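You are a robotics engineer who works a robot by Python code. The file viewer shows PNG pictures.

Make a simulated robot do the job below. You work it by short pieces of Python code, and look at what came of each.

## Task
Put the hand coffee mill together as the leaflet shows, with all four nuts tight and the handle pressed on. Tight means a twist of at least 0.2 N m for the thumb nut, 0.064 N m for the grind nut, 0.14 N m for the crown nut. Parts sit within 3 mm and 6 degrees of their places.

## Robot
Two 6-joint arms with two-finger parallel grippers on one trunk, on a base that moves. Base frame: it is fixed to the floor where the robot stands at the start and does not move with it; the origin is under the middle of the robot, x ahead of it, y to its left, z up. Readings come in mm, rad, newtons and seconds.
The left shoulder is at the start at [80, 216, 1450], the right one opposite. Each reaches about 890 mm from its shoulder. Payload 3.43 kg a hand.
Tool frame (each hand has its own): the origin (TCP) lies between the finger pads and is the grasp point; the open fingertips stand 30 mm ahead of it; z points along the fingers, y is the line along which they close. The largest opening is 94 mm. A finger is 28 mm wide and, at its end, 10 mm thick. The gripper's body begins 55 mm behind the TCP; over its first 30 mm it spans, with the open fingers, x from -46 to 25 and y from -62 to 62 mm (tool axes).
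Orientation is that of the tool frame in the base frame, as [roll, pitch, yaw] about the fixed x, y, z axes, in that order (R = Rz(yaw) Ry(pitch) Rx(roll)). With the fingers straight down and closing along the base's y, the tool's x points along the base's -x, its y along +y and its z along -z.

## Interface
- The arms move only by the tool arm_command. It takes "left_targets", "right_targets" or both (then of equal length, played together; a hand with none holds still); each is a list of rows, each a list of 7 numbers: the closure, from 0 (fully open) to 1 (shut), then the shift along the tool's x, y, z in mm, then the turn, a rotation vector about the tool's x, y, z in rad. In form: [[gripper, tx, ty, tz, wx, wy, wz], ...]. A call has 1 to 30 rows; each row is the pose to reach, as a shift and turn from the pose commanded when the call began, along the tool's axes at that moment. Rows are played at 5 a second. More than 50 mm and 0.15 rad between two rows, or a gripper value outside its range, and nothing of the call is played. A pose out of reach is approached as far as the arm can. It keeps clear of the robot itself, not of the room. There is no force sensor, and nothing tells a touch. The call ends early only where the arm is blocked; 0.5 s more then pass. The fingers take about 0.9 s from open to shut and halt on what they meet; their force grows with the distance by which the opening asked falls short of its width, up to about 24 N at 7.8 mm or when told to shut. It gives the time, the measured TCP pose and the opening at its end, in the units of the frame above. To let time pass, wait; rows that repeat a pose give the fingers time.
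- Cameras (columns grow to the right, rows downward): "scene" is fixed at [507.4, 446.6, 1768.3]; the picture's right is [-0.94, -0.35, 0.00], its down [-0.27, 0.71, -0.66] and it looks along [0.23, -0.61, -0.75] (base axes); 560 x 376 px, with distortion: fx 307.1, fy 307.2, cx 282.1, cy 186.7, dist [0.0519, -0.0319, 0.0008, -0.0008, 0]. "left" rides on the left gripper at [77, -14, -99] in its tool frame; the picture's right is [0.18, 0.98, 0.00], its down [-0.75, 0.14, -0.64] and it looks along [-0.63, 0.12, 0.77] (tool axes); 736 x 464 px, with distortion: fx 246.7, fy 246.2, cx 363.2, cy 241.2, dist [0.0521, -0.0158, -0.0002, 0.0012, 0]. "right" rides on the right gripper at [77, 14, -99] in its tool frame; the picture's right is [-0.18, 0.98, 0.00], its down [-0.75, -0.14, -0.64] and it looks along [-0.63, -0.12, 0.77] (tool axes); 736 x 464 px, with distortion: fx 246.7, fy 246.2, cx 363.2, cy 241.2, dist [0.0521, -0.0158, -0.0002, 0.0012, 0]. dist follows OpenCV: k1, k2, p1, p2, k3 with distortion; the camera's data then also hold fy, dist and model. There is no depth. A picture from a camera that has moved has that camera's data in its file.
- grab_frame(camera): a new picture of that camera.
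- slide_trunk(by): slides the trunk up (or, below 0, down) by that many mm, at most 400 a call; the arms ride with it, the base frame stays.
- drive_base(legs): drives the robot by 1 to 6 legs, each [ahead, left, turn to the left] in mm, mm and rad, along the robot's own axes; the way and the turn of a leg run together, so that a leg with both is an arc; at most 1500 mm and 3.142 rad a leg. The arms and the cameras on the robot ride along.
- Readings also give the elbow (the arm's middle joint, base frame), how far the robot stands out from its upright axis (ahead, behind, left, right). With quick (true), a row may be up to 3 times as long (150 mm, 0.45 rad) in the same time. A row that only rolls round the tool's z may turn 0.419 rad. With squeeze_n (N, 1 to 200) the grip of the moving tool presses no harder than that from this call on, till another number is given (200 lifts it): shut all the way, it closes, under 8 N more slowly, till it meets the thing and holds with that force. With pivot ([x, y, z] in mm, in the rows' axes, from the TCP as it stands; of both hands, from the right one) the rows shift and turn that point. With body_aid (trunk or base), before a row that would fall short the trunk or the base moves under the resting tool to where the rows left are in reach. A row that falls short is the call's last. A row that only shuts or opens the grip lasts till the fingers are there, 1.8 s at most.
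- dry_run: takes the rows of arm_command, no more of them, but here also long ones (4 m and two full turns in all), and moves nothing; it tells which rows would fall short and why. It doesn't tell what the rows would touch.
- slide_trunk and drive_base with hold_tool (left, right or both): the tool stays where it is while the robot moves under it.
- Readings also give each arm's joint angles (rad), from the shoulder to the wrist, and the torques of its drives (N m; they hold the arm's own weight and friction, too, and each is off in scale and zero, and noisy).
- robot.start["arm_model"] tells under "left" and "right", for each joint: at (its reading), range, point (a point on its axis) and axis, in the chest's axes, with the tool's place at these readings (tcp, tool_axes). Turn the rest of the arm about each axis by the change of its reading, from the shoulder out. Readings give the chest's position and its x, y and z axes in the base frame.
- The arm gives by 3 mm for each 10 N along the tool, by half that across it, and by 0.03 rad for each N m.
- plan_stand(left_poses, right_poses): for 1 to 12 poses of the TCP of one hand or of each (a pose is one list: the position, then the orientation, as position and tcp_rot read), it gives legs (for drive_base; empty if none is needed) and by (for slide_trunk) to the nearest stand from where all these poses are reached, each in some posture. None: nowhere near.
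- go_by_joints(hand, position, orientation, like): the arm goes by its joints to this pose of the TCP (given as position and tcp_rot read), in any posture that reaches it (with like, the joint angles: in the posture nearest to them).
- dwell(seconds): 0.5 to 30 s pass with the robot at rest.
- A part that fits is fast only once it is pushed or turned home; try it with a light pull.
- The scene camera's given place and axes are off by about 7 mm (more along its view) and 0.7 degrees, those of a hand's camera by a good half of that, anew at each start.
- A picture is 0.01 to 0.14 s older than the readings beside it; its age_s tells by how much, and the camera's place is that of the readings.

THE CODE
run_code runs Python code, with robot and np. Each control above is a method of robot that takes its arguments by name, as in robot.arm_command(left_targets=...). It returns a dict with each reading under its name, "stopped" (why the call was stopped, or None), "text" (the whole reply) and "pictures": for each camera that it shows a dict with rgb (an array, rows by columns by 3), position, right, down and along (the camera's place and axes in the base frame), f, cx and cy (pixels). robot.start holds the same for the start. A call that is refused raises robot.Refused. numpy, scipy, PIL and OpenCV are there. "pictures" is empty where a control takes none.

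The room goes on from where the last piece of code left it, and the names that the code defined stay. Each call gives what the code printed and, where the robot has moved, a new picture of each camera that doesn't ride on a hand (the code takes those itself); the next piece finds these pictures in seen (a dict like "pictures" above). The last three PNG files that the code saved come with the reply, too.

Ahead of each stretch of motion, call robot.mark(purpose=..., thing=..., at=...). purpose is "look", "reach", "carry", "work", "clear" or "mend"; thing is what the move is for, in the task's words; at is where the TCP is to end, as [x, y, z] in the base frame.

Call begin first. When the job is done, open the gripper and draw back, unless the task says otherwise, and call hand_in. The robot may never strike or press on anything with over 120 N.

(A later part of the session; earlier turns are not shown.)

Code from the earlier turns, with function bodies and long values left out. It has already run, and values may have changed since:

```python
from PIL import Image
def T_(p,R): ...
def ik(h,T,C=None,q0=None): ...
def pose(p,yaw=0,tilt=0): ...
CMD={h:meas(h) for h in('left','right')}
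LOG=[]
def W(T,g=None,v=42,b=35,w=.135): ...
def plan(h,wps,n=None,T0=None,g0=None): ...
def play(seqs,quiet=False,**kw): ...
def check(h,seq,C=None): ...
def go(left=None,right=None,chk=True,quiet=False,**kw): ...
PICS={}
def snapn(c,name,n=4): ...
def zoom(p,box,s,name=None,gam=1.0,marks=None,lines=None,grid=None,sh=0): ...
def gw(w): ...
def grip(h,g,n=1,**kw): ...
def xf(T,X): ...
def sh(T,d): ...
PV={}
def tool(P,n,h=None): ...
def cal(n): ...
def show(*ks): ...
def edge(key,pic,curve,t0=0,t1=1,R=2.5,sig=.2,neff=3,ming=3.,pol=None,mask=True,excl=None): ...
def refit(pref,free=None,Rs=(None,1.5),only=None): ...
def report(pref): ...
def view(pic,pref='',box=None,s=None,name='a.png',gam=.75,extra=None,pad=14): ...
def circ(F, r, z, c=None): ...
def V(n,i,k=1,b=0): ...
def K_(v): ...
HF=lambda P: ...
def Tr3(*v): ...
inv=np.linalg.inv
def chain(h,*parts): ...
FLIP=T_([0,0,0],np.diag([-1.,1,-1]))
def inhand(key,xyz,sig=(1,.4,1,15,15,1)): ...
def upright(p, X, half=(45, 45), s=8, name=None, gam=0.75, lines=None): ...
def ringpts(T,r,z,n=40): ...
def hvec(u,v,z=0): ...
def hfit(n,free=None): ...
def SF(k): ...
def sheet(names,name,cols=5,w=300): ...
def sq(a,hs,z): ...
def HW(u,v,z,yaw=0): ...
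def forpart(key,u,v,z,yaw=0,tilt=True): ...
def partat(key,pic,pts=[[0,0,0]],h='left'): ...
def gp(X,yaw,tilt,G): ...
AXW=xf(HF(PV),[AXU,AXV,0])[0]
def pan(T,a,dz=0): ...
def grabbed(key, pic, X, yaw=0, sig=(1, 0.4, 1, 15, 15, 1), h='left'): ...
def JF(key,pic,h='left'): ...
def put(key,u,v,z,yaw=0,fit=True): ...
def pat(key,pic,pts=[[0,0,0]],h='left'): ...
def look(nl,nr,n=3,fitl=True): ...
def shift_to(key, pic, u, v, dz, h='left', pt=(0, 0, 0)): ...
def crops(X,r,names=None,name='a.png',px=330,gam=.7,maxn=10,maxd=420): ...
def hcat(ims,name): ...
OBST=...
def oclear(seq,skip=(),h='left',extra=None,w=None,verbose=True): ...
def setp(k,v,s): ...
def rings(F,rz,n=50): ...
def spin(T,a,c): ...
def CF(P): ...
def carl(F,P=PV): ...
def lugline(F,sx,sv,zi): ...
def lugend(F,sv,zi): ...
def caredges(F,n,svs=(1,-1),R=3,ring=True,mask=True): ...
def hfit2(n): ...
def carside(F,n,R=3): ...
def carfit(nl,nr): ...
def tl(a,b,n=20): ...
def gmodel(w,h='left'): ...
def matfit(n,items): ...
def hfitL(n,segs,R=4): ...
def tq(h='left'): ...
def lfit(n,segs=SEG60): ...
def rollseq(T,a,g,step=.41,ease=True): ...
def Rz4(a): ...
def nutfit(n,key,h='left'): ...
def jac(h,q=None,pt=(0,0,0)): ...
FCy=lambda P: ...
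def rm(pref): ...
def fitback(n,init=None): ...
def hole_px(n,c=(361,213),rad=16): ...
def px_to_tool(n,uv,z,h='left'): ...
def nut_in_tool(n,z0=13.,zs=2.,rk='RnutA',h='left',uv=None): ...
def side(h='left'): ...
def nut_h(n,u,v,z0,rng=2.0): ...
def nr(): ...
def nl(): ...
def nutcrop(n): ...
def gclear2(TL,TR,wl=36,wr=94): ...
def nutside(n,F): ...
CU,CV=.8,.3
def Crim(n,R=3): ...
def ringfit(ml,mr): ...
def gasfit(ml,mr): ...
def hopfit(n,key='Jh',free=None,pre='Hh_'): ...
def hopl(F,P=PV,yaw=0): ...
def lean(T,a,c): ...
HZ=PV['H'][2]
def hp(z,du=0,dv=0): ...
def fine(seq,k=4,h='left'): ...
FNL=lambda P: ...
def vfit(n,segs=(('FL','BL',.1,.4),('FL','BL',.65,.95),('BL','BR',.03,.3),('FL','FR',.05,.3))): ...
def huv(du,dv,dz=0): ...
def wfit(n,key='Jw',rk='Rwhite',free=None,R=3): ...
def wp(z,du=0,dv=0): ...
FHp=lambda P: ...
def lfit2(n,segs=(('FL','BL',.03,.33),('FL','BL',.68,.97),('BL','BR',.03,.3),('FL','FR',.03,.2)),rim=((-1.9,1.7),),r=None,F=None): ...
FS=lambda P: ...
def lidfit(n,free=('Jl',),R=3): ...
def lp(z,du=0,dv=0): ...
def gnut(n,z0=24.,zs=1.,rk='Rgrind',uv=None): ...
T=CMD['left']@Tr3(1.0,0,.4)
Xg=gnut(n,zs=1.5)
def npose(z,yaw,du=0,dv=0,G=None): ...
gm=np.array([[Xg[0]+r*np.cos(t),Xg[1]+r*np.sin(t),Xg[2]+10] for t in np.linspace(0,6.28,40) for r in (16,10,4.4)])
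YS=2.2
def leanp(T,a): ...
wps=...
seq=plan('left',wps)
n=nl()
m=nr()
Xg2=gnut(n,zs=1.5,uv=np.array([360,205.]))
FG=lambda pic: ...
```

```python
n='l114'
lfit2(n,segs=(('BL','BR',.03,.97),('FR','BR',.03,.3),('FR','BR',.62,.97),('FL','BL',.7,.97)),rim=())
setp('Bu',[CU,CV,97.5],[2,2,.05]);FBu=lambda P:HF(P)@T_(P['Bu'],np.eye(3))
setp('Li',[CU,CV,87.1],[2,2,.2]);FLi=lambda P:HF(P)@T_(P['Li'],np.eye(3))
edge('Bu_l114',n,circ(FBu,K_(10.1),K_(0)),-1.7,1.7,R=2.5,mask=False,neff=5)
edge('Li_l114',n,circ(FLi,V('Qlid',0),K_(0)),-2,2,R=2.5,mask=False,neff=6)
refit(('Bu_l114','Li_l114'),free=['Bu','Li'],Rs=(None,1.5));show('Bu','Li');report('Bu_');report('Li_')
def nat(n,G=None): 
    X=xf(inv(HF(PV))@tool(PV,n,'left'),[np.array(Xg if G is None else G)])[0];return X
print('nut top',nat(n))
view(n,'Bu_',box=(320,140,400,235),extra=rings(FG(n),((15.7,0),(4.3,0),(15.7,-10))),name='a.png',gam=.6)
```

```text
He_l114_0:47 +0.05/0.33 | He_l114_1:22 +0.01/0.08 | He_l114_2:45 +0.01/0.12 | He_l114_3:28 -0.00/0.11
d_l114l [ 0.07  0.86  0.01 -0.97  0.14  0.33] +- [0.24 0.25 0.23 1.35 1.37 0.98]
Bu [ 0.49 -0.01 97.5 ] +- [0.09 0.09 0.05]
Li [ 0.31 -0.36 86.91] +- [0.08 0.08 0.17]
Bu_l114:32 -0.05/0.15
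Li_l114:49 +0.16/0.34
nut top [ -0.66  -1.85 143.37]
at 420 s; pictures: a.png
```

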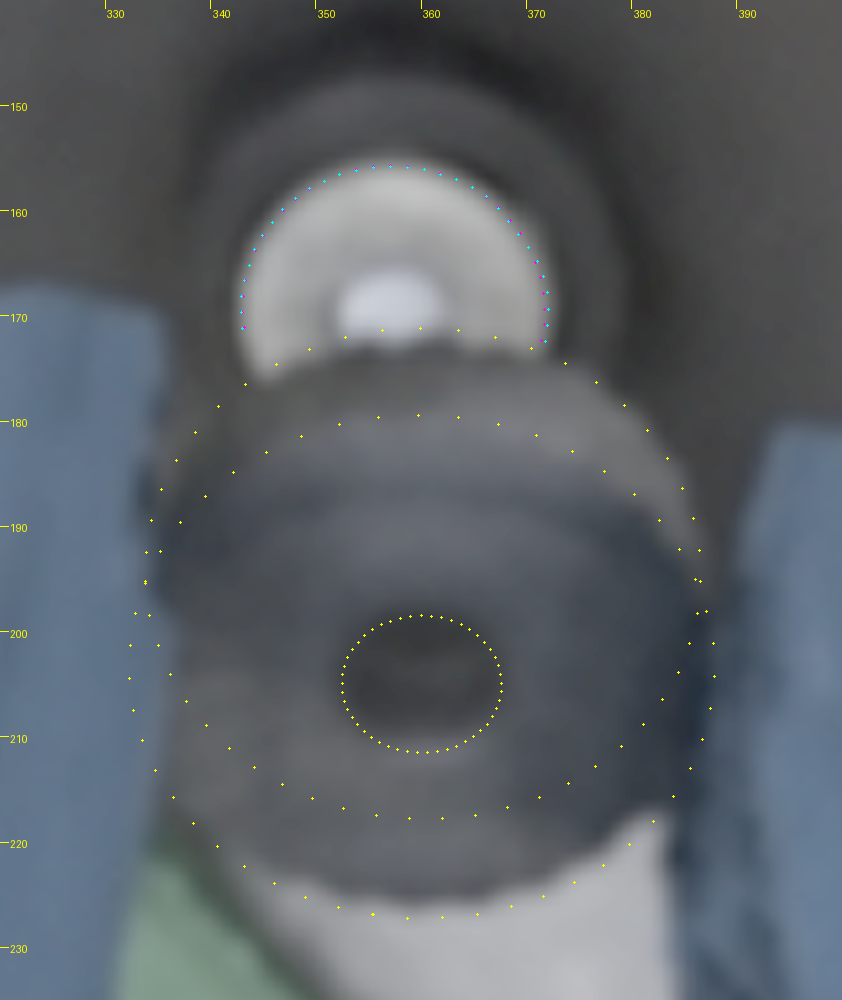

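```python
T1=sh(CMD['left'],huv(1.1,1.9,-1))
go(left=[W(T1,b=.5,v=3),W(sh(T1,(0,0,-12.5)),v=6)])
def gl(fitbush=False):
    n=nl();m=nr();look(n,m);print(n,m,tq());hfit(m)
    lfit2(n,segs=(('BL','BR',.03,.97),('FR','BR',.03,.3),('FR','BR',.66,.97),('FL','BL',.78,.97)),rim=((-1.8,1.8),),r=V('Qlid',0),F=FLi)
    print('nut top',nat(n))
    view(n,'none',box=(320,150,400,235),extra=rings(FG(n),((15.7,0),(4.3,0)),30)+rings(FS,((2.5,129.5),),14),name='a.png',gam=.6,s=9)
    upright(cal(m),[AXW[0],AXW[1],HZ+115],(35,30),14,'b.png',lines=rings(FG(m),((16,-10),)))
    return n,m
n,m=gl()
```

```text
t 421.3 left p=[ 757.9 -451.5 1090.1] dp=[-0.74 -0.24 -0.36] dr=[-0.94  1.29 -1.41] w=31.3 q=[-0.34  0.7   0.    1.19  0.   -1.89  2.88] chest z 1486.0
l115 r95 [ 1.46 18.38 -0.29  8.41  0.2   0.13 -0.16]
He_l115_0:44 +0.16/0.21 | He_l115_1:23 -0.01/0.07 | He_l115_2:41 +0.05/0.12 | He_l115_3:21 +0.10/0.14 | He_l115_rim0:50 +0.15/0.39
d_l115l [-0.16  0.04 -0.46 -2.41 -1.17  0.77] +- [0.11 0.12 0.18 0.85 0.89 0.95]
nut top [  1.45   1.82 130.38]
at 421 s; pictures: scene, a.png, b.png
```

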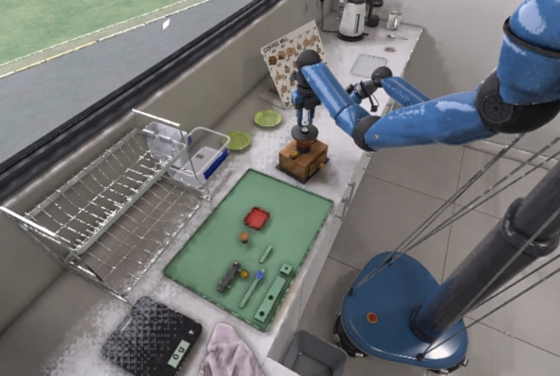

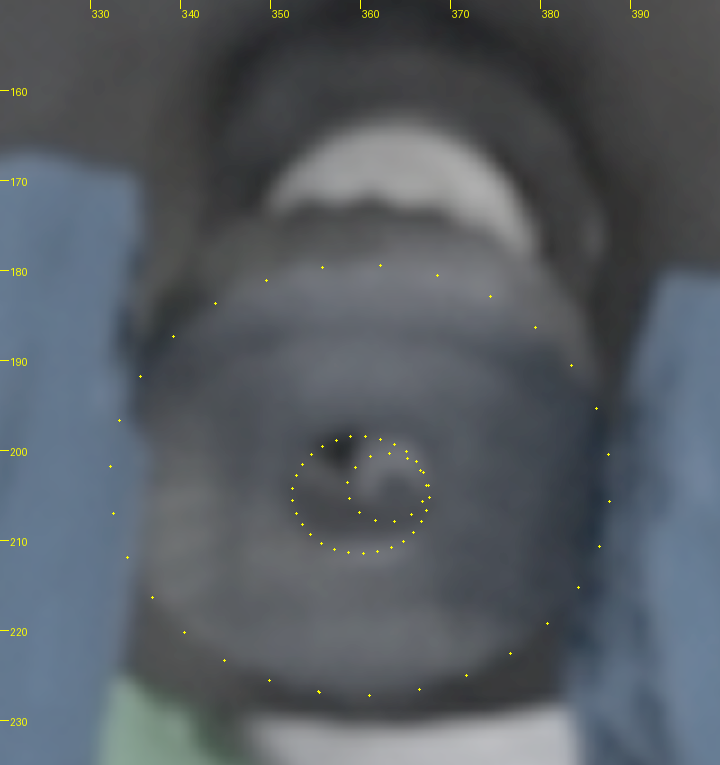

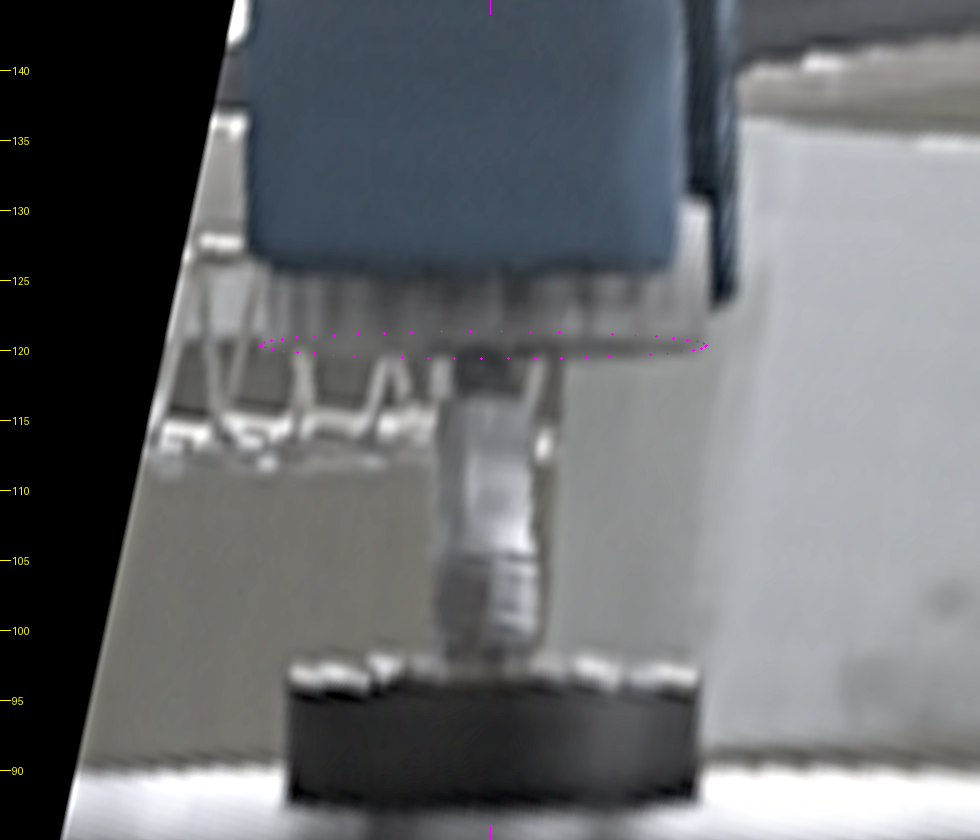

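```python
go(left=[W(sh(CMD['left'],huv(-.9,-1.55,-1.3)),v=1.5)])
n,m=gl()
```

```text
t 422.1 left p=[ 757.2 -451.3 1088.8] dp=[-0.09  1.14 -0.36] dr=[-0.94  1.29 -1.41] w=31.3 q=[-0.35  0.69  0.    1.19  0.   -1.89  2.88] chest z 1486.0
l116 r96 [ 2.05 19.12 -0.21  8.7   0.21  0.24 -0.17]
He_l116_0:46 +0.13/0.36 | He_l116_1:23 +0.03/0.06 | He_l116_2:41 -0.01/0.15 | He_l116_3:21 -0.04/0.08 | He_l116_rim0:49 +0.10/0.33
d_l116l [ 0.27  1.41 -0.93 -1.31 -1.1  -0.04] +- [0.11 0.12 0.18 0.84 0.88 0.94]
nut top [  0.4    0.32 129.38]
at 422 s; pictures: scene, a.png, b.png
```

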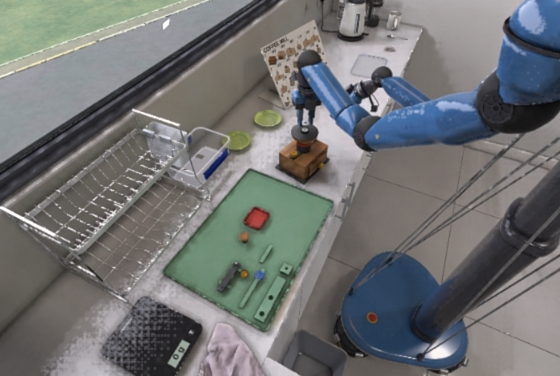

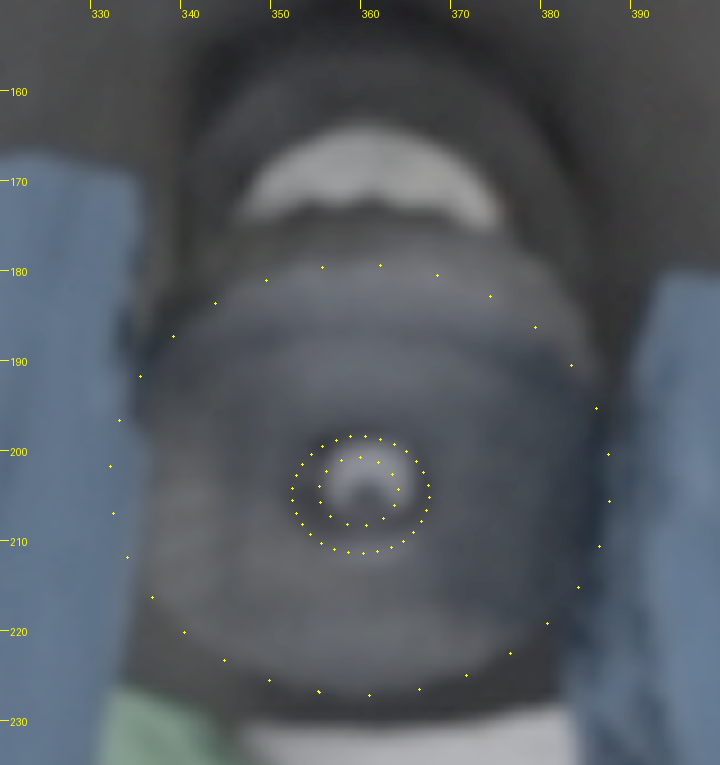

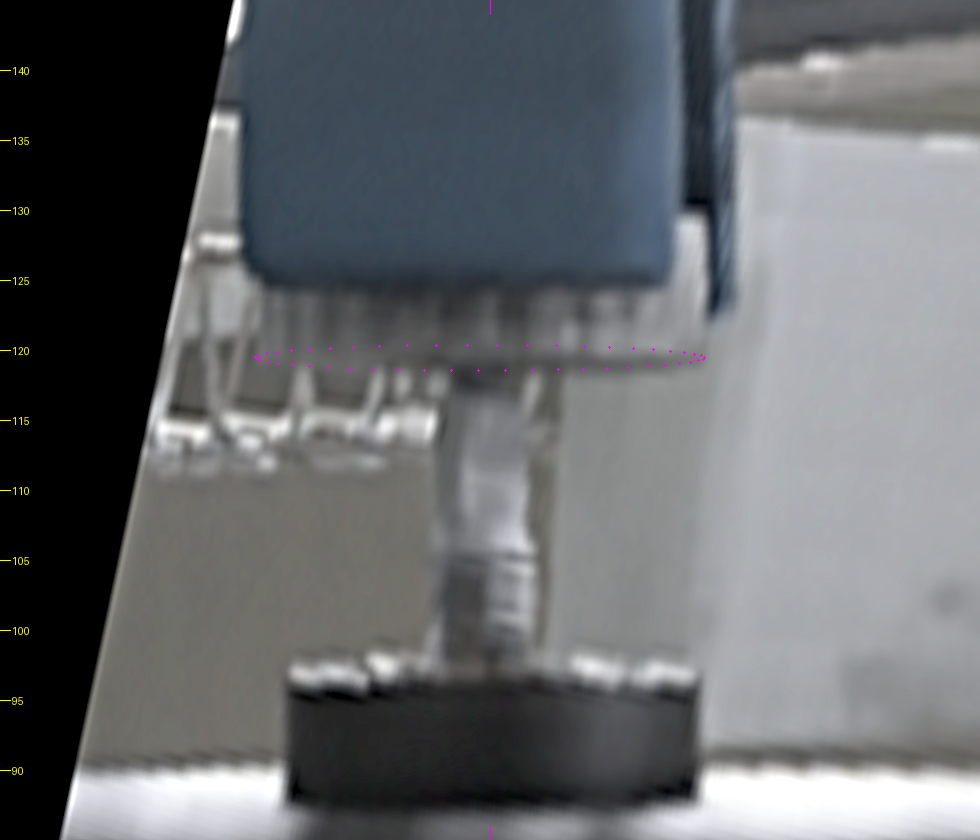

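```python
T1=sh(CMD['left'],huv(.1,-.2,-5))
go(left=[W(T1,b=0,v=2.5),W(sh(T1,(0,0,-10.5)),v=3.5)])
n,m=gl()
```

```text
t 423.6 left p=[ 757.8 -452.9 1073.6] dp=[ 0.48 -0.24 -0.06] dr=[-0.94  1.29 -1.41] w=31.3 q=[-0.35  0.69  0.    1.16  0.   -1.84  2.88] chest z 1486.0
l117 r97 [ 1.35 18.51 -0.57  8.43  0.04  0.22 -0.09]
He_l117_0:45 +0.15/0.35 | He_l117_1:23 -0.00/0.09 | He_l117_2:43 -0.01/0.12 | He_l117_3:22 +0.01/0.10 | He_l117_rim0:50 +0.12/0.34
d_l117l [-0.04  1.8  -0.19 -1.66 -2.04  0.13] +- [0.09 0.1  0.15 0.8  0.85 0.91]
nut top [  0.92  -0.05 113.38]
at 424 s; pictures: scene, a.png, b.png
```

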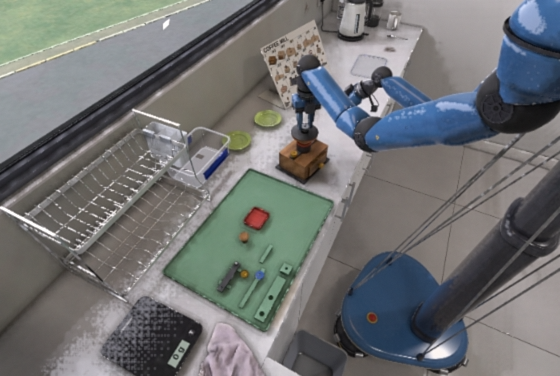

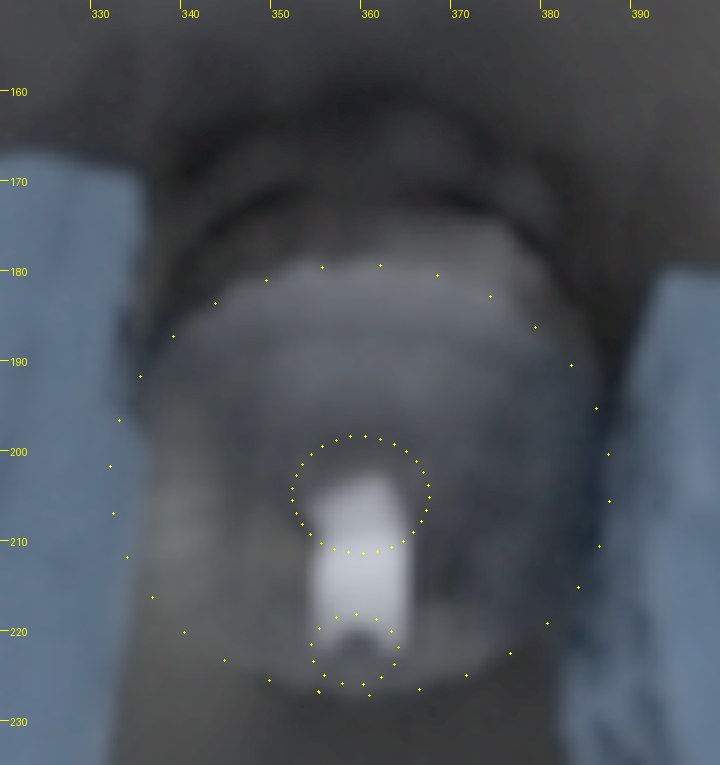

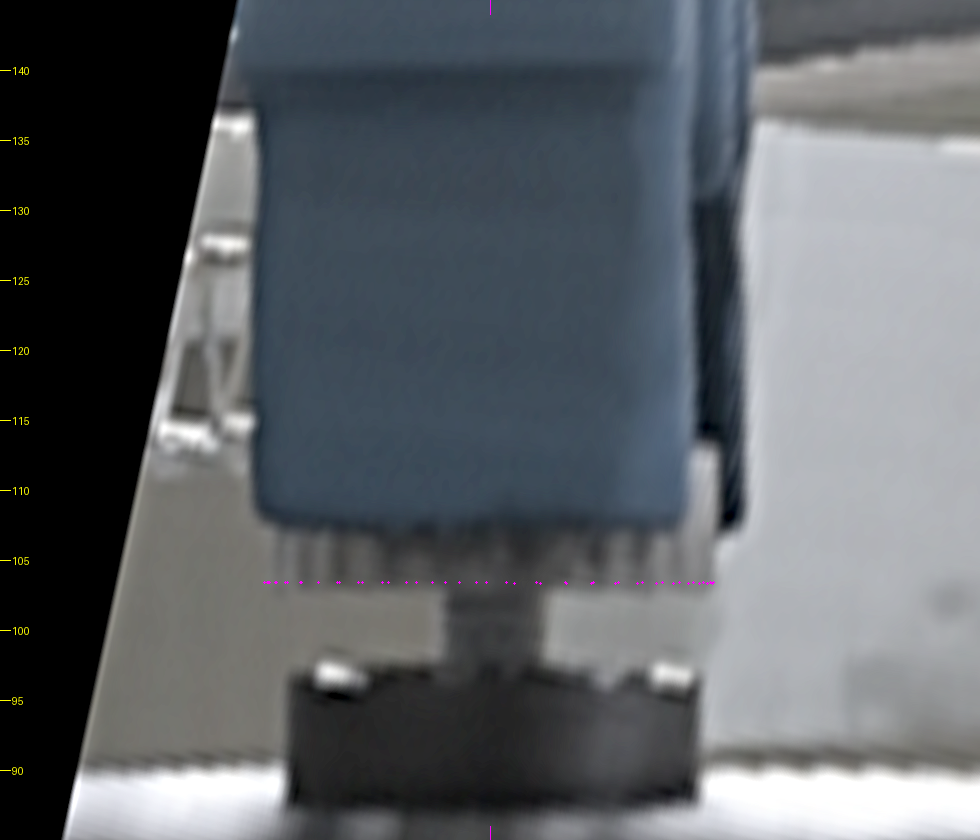

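```python
go(left=[W(sh(CMD['left'],huv(-.2,.1,-3.5)),v=1.8)])
n,m=gl()
```

```text
t 424.4 left p=[ 756.7 -451.7 1072. ] dp=[-0.46  0.8   1.84] dr=[-2.55  0.11 -1.41] w=31.3 q=[-0.35  0.69  0.    1.15  0.   -1.84  2.88] chest z 1484.5
l118 r98 [ 2.   15.77 -0.52  8.02  0.21  0.02 -0.18]
He_l118_0:45 +0.08/0.27 | He_l118_1:23 -0.00/0.06 | He_l118_2:43 -0.03/0.09 | He_l118_3:22 -0.03/0.09 | He_l118_rim0:50 +0.12/0.37
d_l118l [ 0.69  1.72 -0.77 -1.03 -1.5  -0.05] +- [0.09 0.1  0.15 0.8  0.85 0.91]
nut top [  0.8    0.06 113.12]
at 424 s; pictures: scene, a.png, b.png
```

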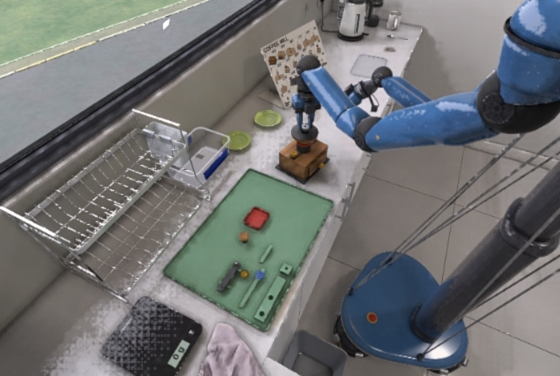

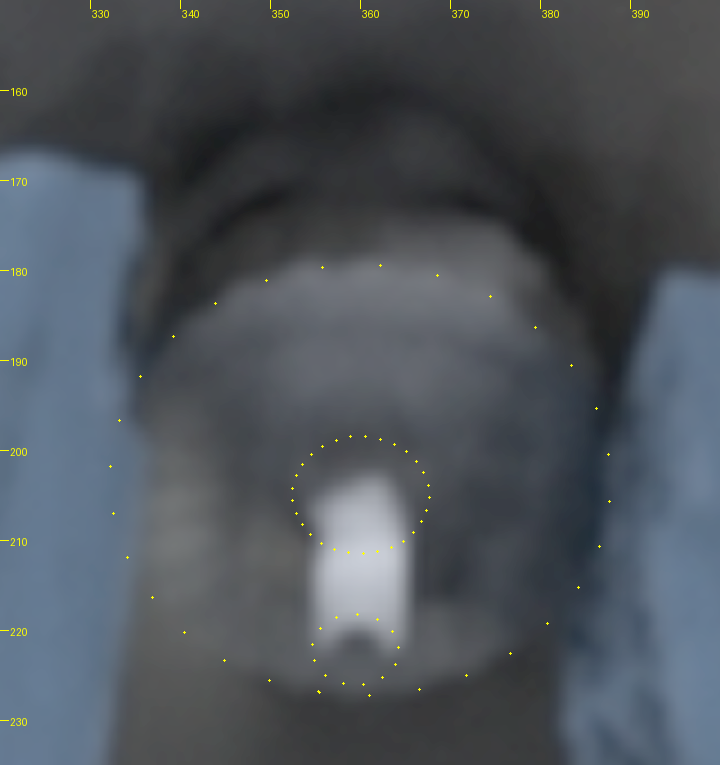

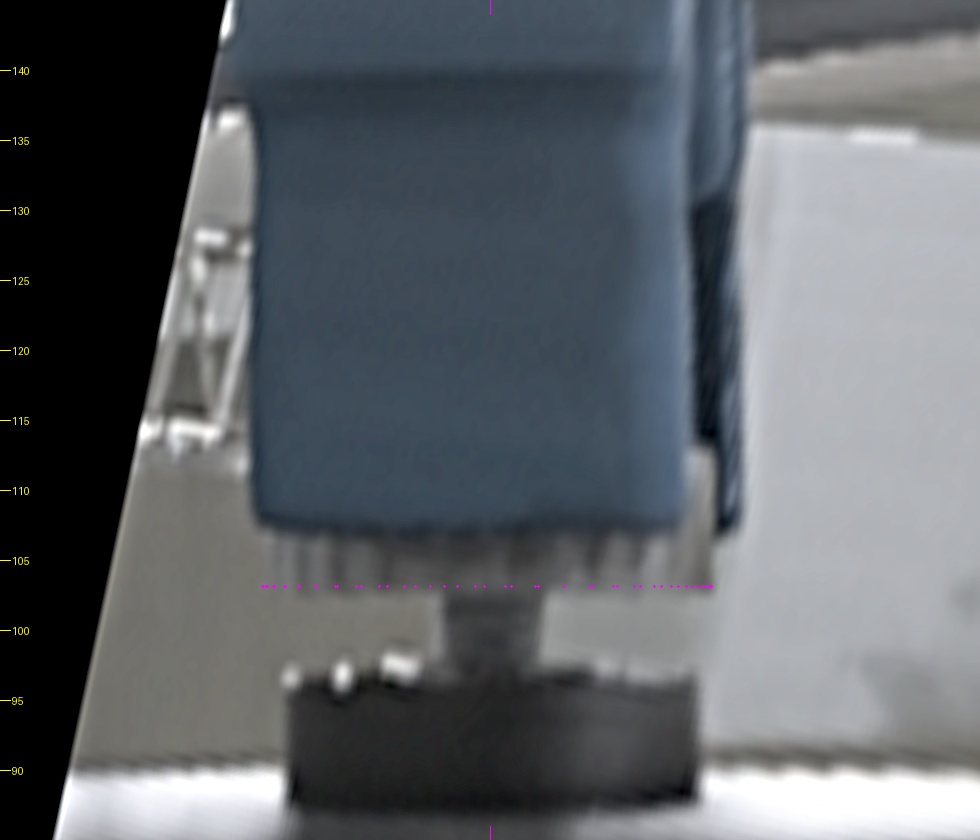

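```python
robot.mark(purpose='work',thing='grind nut',at=[float(x) for x in CMD['left'][:3,3]])
play({'left':rollseq(CMD['left'],5.7,1.)})
n=nl();m=nr();look(n,m);print(n,m,tq());hfit(m)
view(n,'none',box=(310,150,410,245),extra=rings(FG(n),((15.7,0),),30),name='a.png',gam=.6,s=9)
upright(cal(m),[AXW[0],AXW[1],HZ+115],(35,30),14,'b.png',lines=rings(FG(m),((16,-10),)))
```

```text
t 427.8 left p=[ 756.7 -453.1 1070.9] dp=[-0.46 -0.6   0.74] dr=[-3.    2.21 -9.59] w=31.3 q=[-0.34  0.69  0.    1.15  0.   -1.84 -2.83] chest z 1484.4
l119 r99 [ 2.16 16.59 -0.2   7.85  0.21  0.2  -0.11]
at 428 s; pictures: scene, a.png, b.png
```

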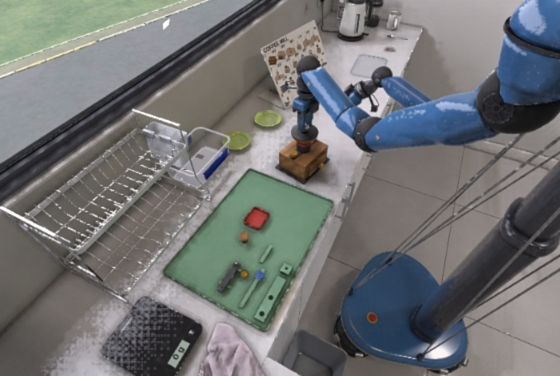

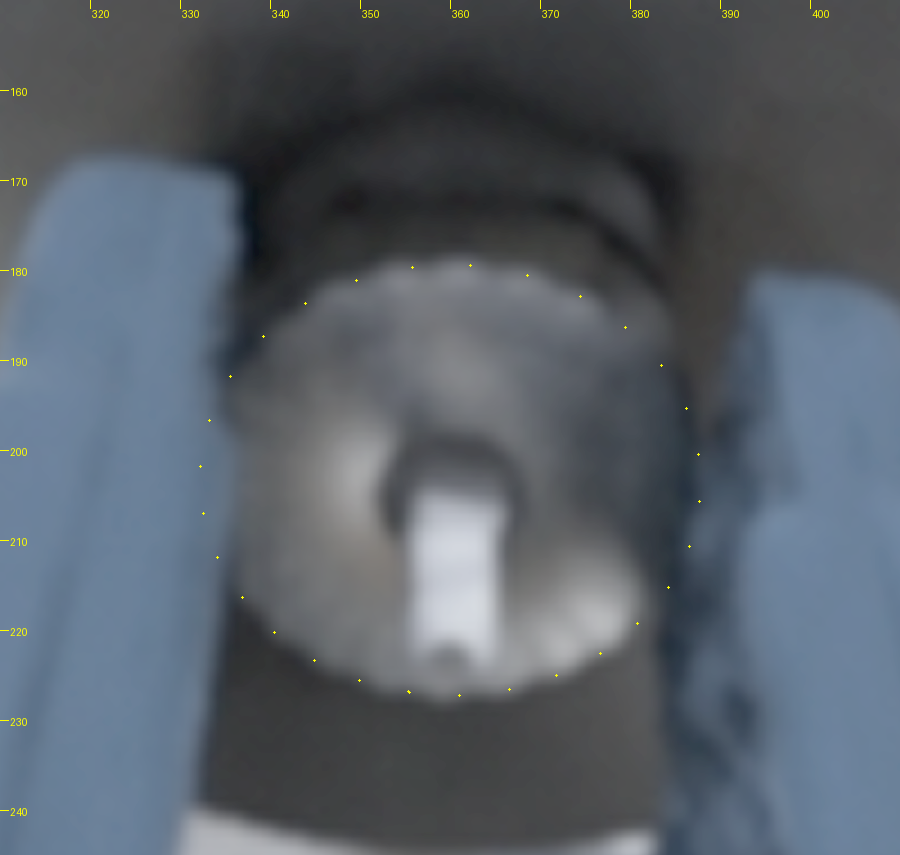

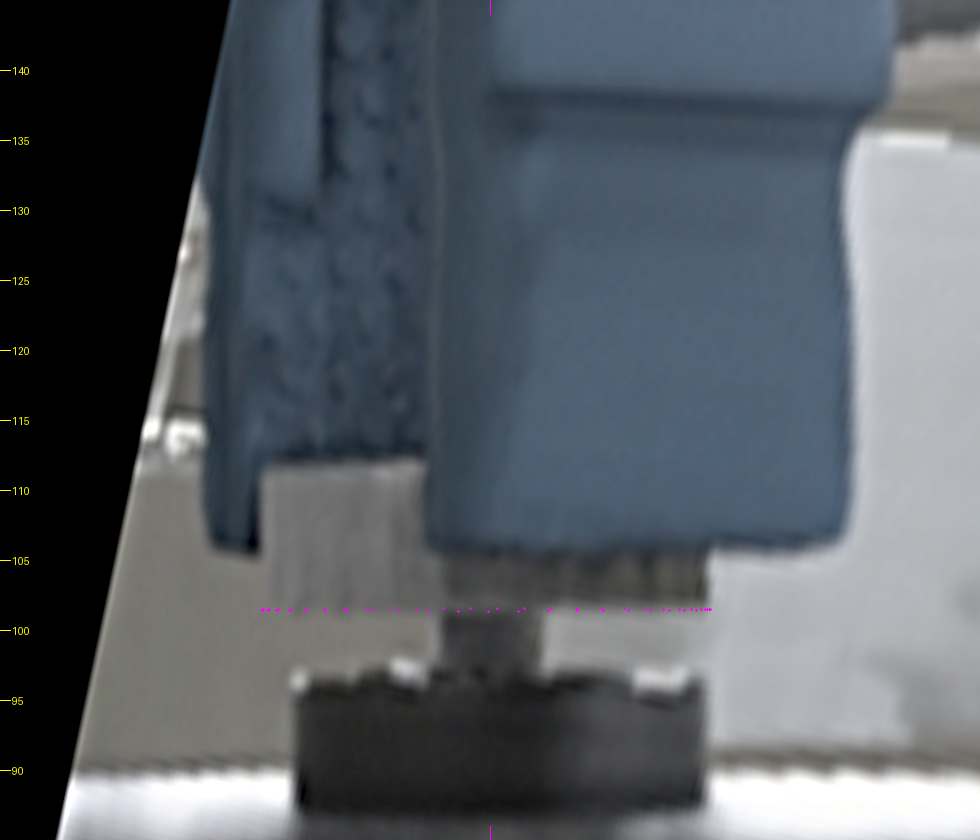

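```python
GN=gw(43)
def rewind(a=5.7,dz=0,g=GN,d=(0,0)):
    grip('left',g,quiet=True)
    T=sh(CMD['left'],huv(d[0],d[1],dz))
    play({'left':([(T,g)] if (dz or d[0] or d[1]) else [])+rollseq(T,-a,g)})
rewind(dz=-2.2)
n,m=gl()
print(nat(n,(-2,.3,24)))
```

```text
t 432.1 left p=[ 757.  -452.9 1066.4] dp=[-0.16 -0.4  -1.56] dr=[ 0.94 -1.29  0.59] w=43.1 q=[-0.35  0.68  0.    1.14  0.   -1.83  2.88] chest z 1486.0
l120 r100 [ 1.68 17.85 -0.22  9.26  0.13  0.05 -0.12]
He_l120_0:45 -0.01/0.36 | He_l120_1:24 +0.18/0.08 | He_l120_2:44 +0.01/0.15 | He_l120_3:23 +0.06/0.13 | He_l120_rim0:49 -0.05/0.43
d_l120l [ 0.04  1.3  -1.31 -3.88  3.   -0.72] +- [0.09 0.1  0.16 0.8  0.84 0.92]
nut top [  0.4    0.56 108.  ]
[  0.06   0.1  108.06]
at 432 s; pictures: scene, a.png, b.png
```

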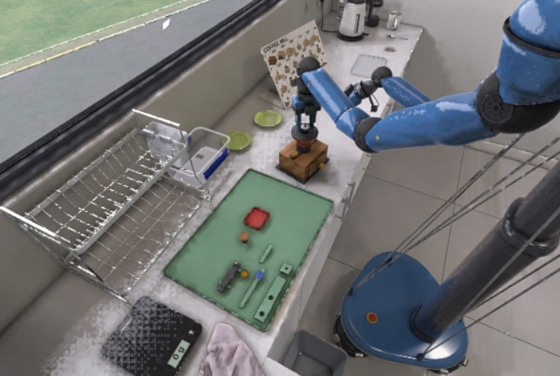

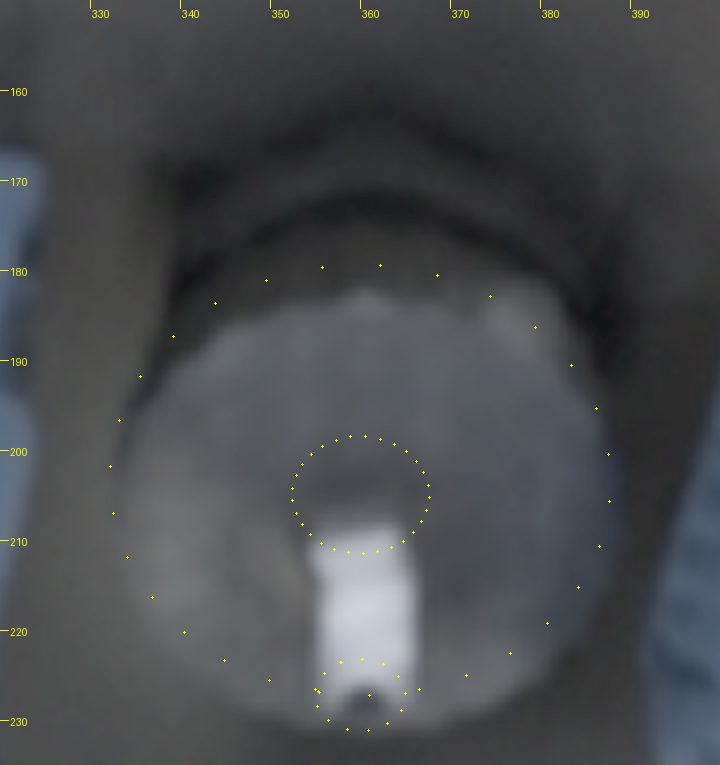

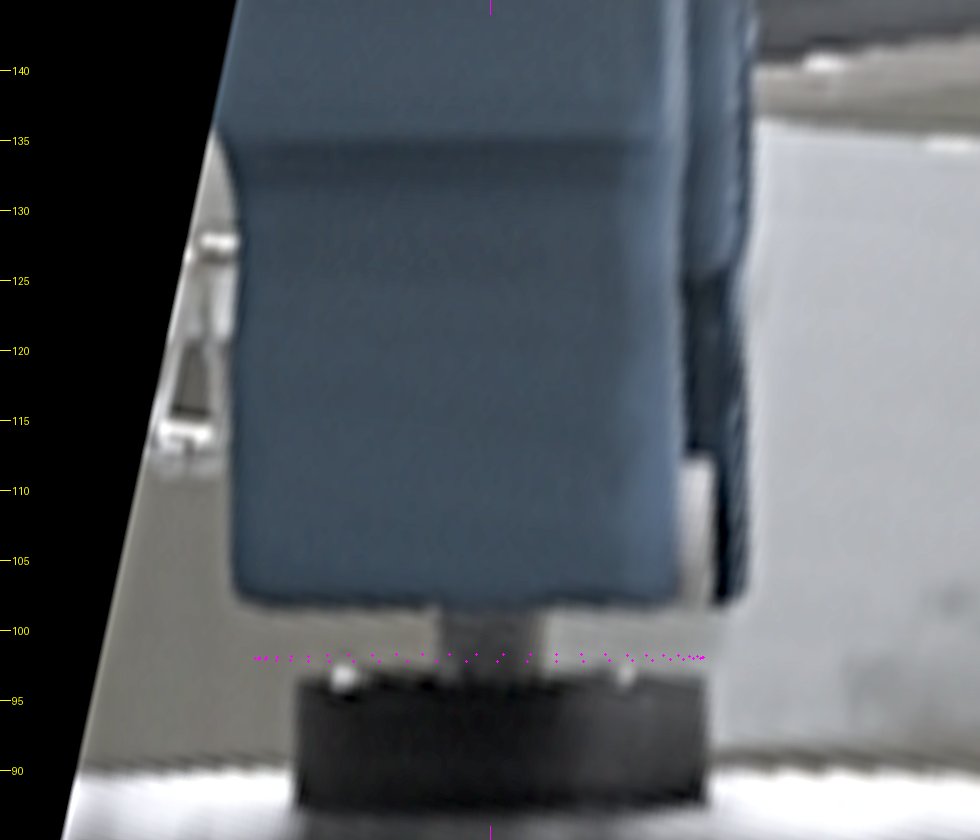

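```python
def stroke(a=5.7,dz=-1.2,d=(0,0),**kw):
    grip('left',1.,quiet=True,**kw)
    T=sh(CMD['left'],huv(d[0],d[1],dz))
    play({'left':[(T,1.)]+rollseq(T,a,1.)})
    print('q7 torque',tq()[-1],tq())
def sv(z=112,half=(35,30),s=14,name='b.png'):
    n=nl();m=nr();look(n,m);print(n,m);hfit(m)
    upright(cal(m),[AXW[0],AXW[1],HZ+z],half,s,name);return n,m
stroke(d=(.4,0))
n,m=sv()
zoom(PICS[n],(310,150,410,250),9,'a.png',gam=.6)
```

```text
t 436.8 left p=[ 757.  -453.4 1065.6] dp=[-0.54 -0.77 -1.16] dr=[-0.79  2.43 -0.59] w=30.0 q=[-0.35  0.69  0.    1.13  0.   -1.82 -2.82] chest z 1486.0
q7 torque -0.04 [ 1.82 17.99 -0.48  8.7   0.14  0.25 -0.04]
l121 r101
at 437 s; pictures: scene, b.png, a.png
```

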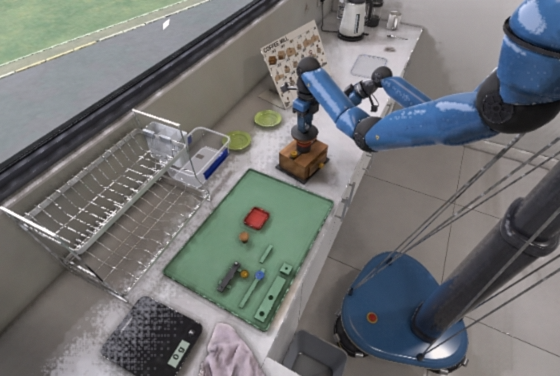

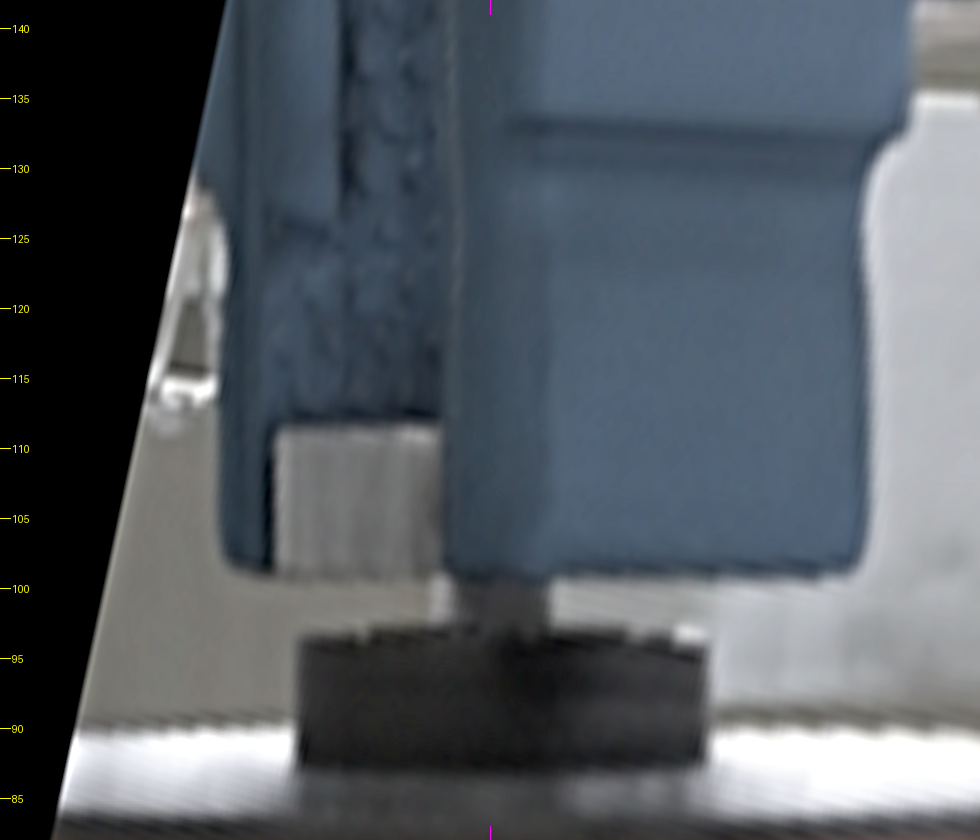

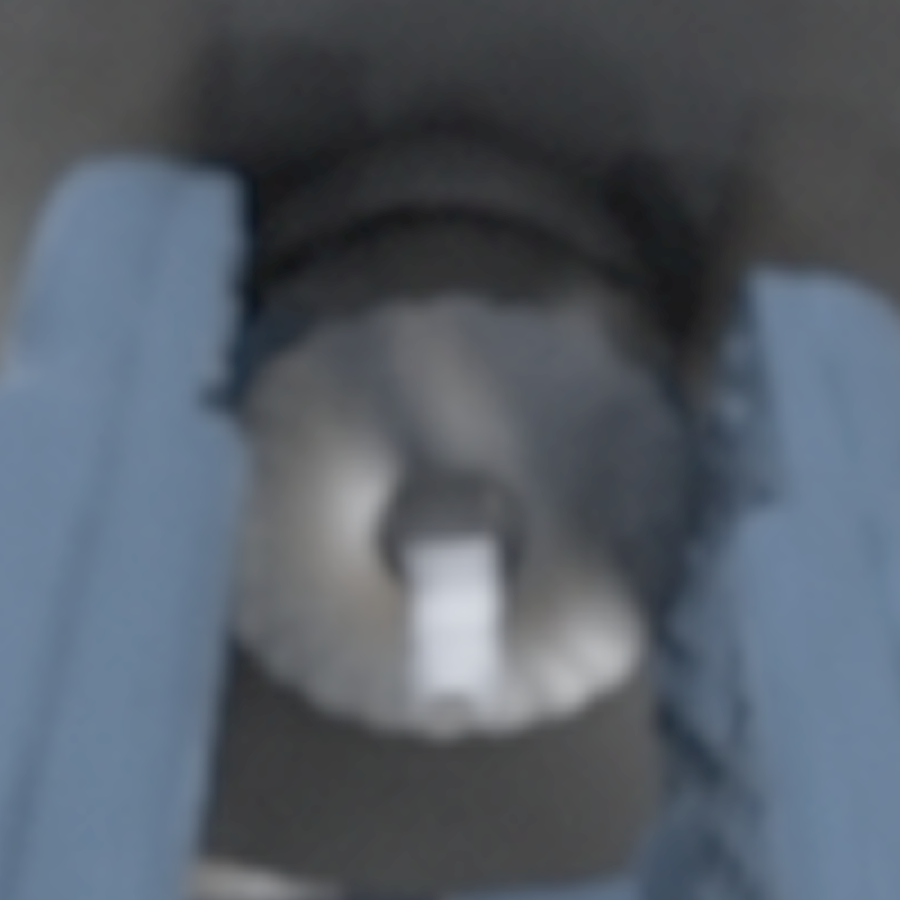

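```python
for k in range(2):
    rewind()
    stroke(dz=-1.0,d=(-.2,0) if k==0 else (0,0))
    n,m=sv(z=103,half=(25,15),s=22,name='bc'[k]+'.png')
    if tq()[-1]<-.22: break
zoom(PICS[n],(310,150,410,250),7,'a.png',gam=.6)
```

```text
t 441.1 left p=[ 757.3 -452.8 1066.8] dp=[-0.24 -0.17  0.04] dr=[-2.92  2.32 -0.41] w=43.2 q=[-0.35  0.68  0.    1.14  0.   -1.82  2.88] chest z 1486.0
t 445.9 left p=[ 757.7 -452.2 1065.9] dp=[0.35 0.36 0.14] dr=[ 6.77  4.93 -3.61] w=29.1 q=[-0.35  0.69  0.    1.13 -0.   -1.82 -2.82] chest z 1486.1
q7 torque -0.09 [ 1.44 19.25 -0.25  8.99  0.37  1.05 -0.09]
l122 r102
t 450.2 left p=[ 758.4 -452.  1064.5] dp=[ 1.05  0.56 -1.26] dr=[ 1.27  1.66 -1.41] w=42.9 q=[-0.35  0.68  0.    1.14  0.   -1.82  2.88] chest z 1486.1
t 455.0 left p=[ 756.2 -452.1 1065.4] dp=[-1.15  0.46  0.64] dr=[-1.71  2.79 -8.59] w=30.1 q=[-0.35  0.68  0.    1.14  0.   -1.82 -2.83] chest z 1485.9
q7 torque -0.13 [ 2.42 17.95 -0.17  8.03  0.27  0.15 -0.13]
l123 r103
at 455 s; pictures: scene, b.png, c.png, a.png
```

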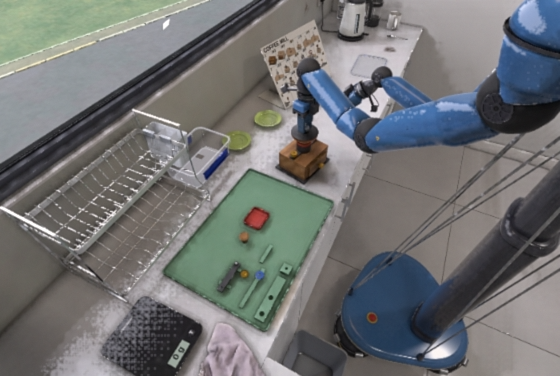

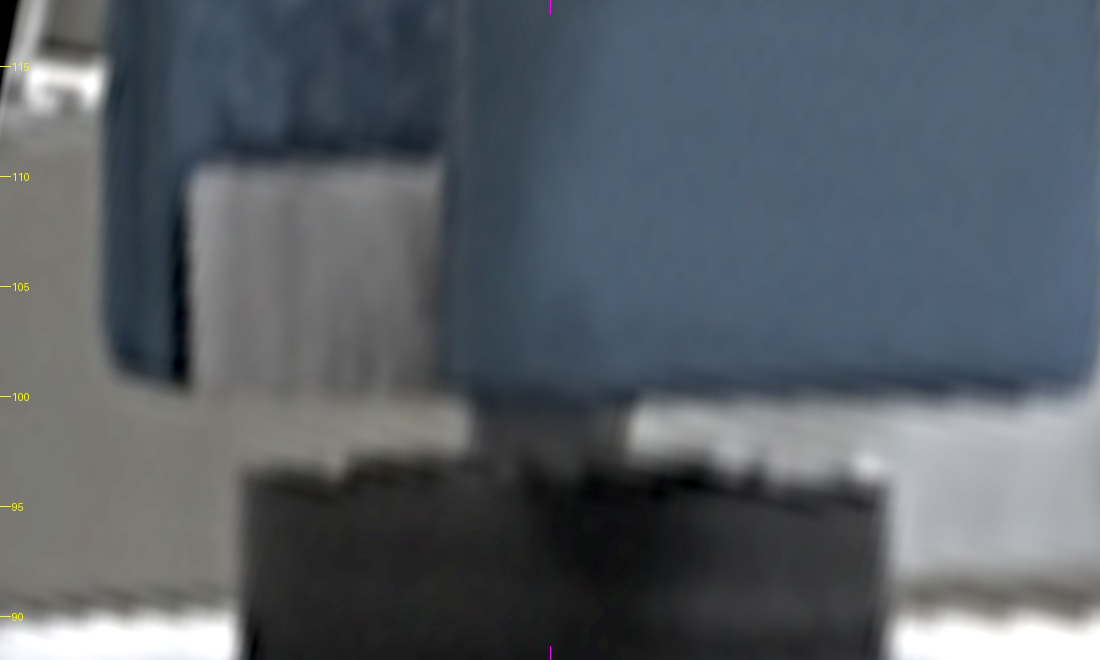

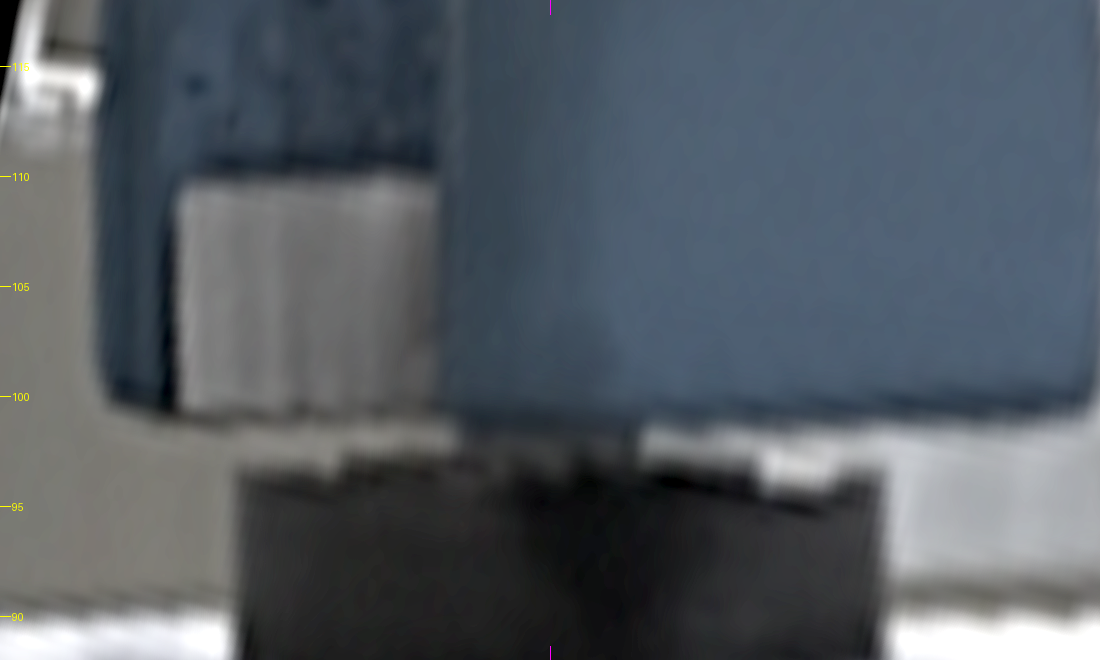

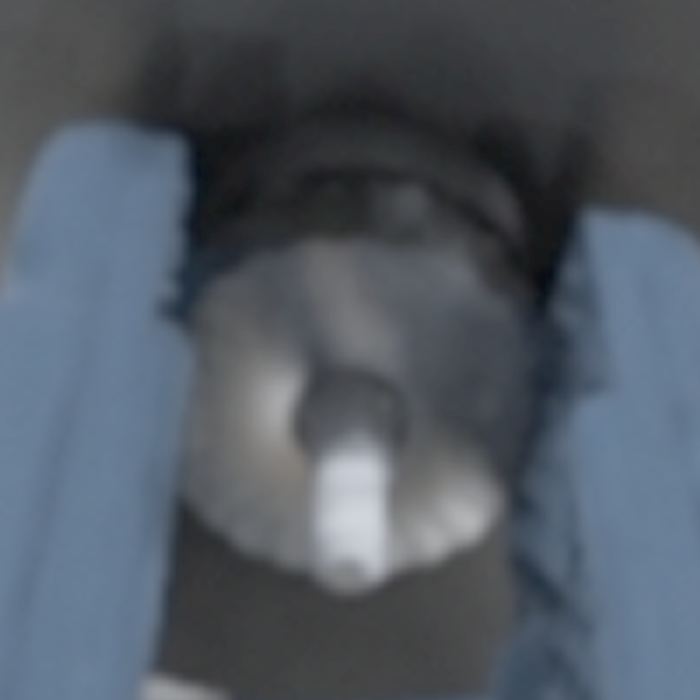

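```python
S=Image.new('RGB',(6*260,420))
for i,n in enumerate(('l118','l120','l119','l121','l122','l123')):
    S.paste(zoom(PICS[n],(347,196,373,238),10,gam=.8,sh=.6),(i*260,0))
S.save('a.png')
```

```text
at 455 s; pictures: a.png
```

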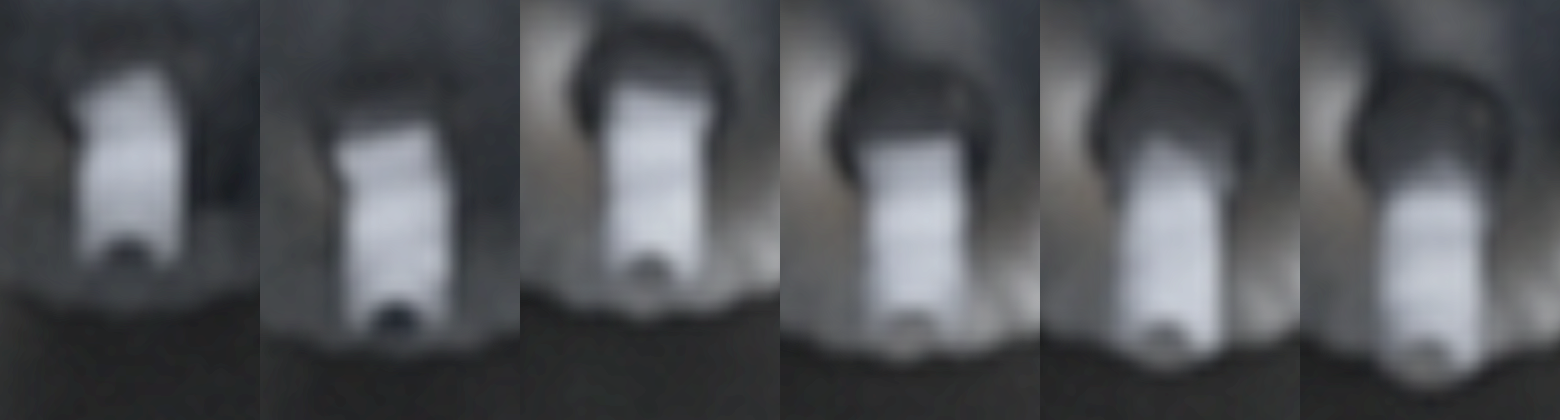

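```python
L=[]
for i in range(12):
    r=robot.grab_frame(camera='left');L.append(r.get('left_joint torques',[np.nan]*7))
L=np.array(L);print(L[:, -1],L.mean(0),L.std(0),r.get('time'))
print([k for k in r if k!='pictures'])
```

```text
[nan nan nan nan nan nan nan nan nan nan nan nan] [nan nan nan nan nan nan nan] [nan nan nan nan nan nan nan] None
['stopped', 'text', 'taken']
at 455 s; pictures: none, as the robot has not moved
```

```python
r=robot.dry_run(left_targets=[[1.,0,0,0,0,0,0]]);print([k for k in r]);print(r['text'][:600])
q7=[(round(l['st']['time'],1),l['st']['left_joint torques'][-1]) for l in LOG[-40:]];print(q7);print(np.std([x[1] for x in q7]),np.mean([x[1] for x in q7]))
```

```text
['stopped', 'text', 'every row is in reach', 'pictures']
every row is in reach
[(378.6, -0.09), (379.3, -0.14), (383.2, -0.18), (384.1, 0.01), (385.7, -0.04), (386.2, -0.14), (390.1, -0.13), (391.6, -0.12), (393.7, -0.1), (394.8, -0.05), (395.8, -0.11), (398.6, -0.23), (400.1, -0.09), (400.9, -0.14), (404.1, -0.06), (405.6, -0.13), (406.6, -0.04), (407.4, -0.02), (412.6, -0.08), (414.3, -0.09), (414.7, -0.01), (415.3, -0.08), (420.0, -0.05), (421.3, -0.16), (422.1, -0.17), (423.6, -0.09), (424.4, -0.18), (427.8, -0.11), (428.5, -0.08), (432.1, -0.12), (433.1, -0.12), (436.8, -0.04), (437.6, -0.02), (441.1, -0.19), (442.3, -0.08), (445.9, -0.09), (446.9, -0.11), (450.2, -0.11), (451.2, -0.09), (455.0, -0.13)]
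0.05196152422706632 -0.1
at 455 s; pictures: scene
```

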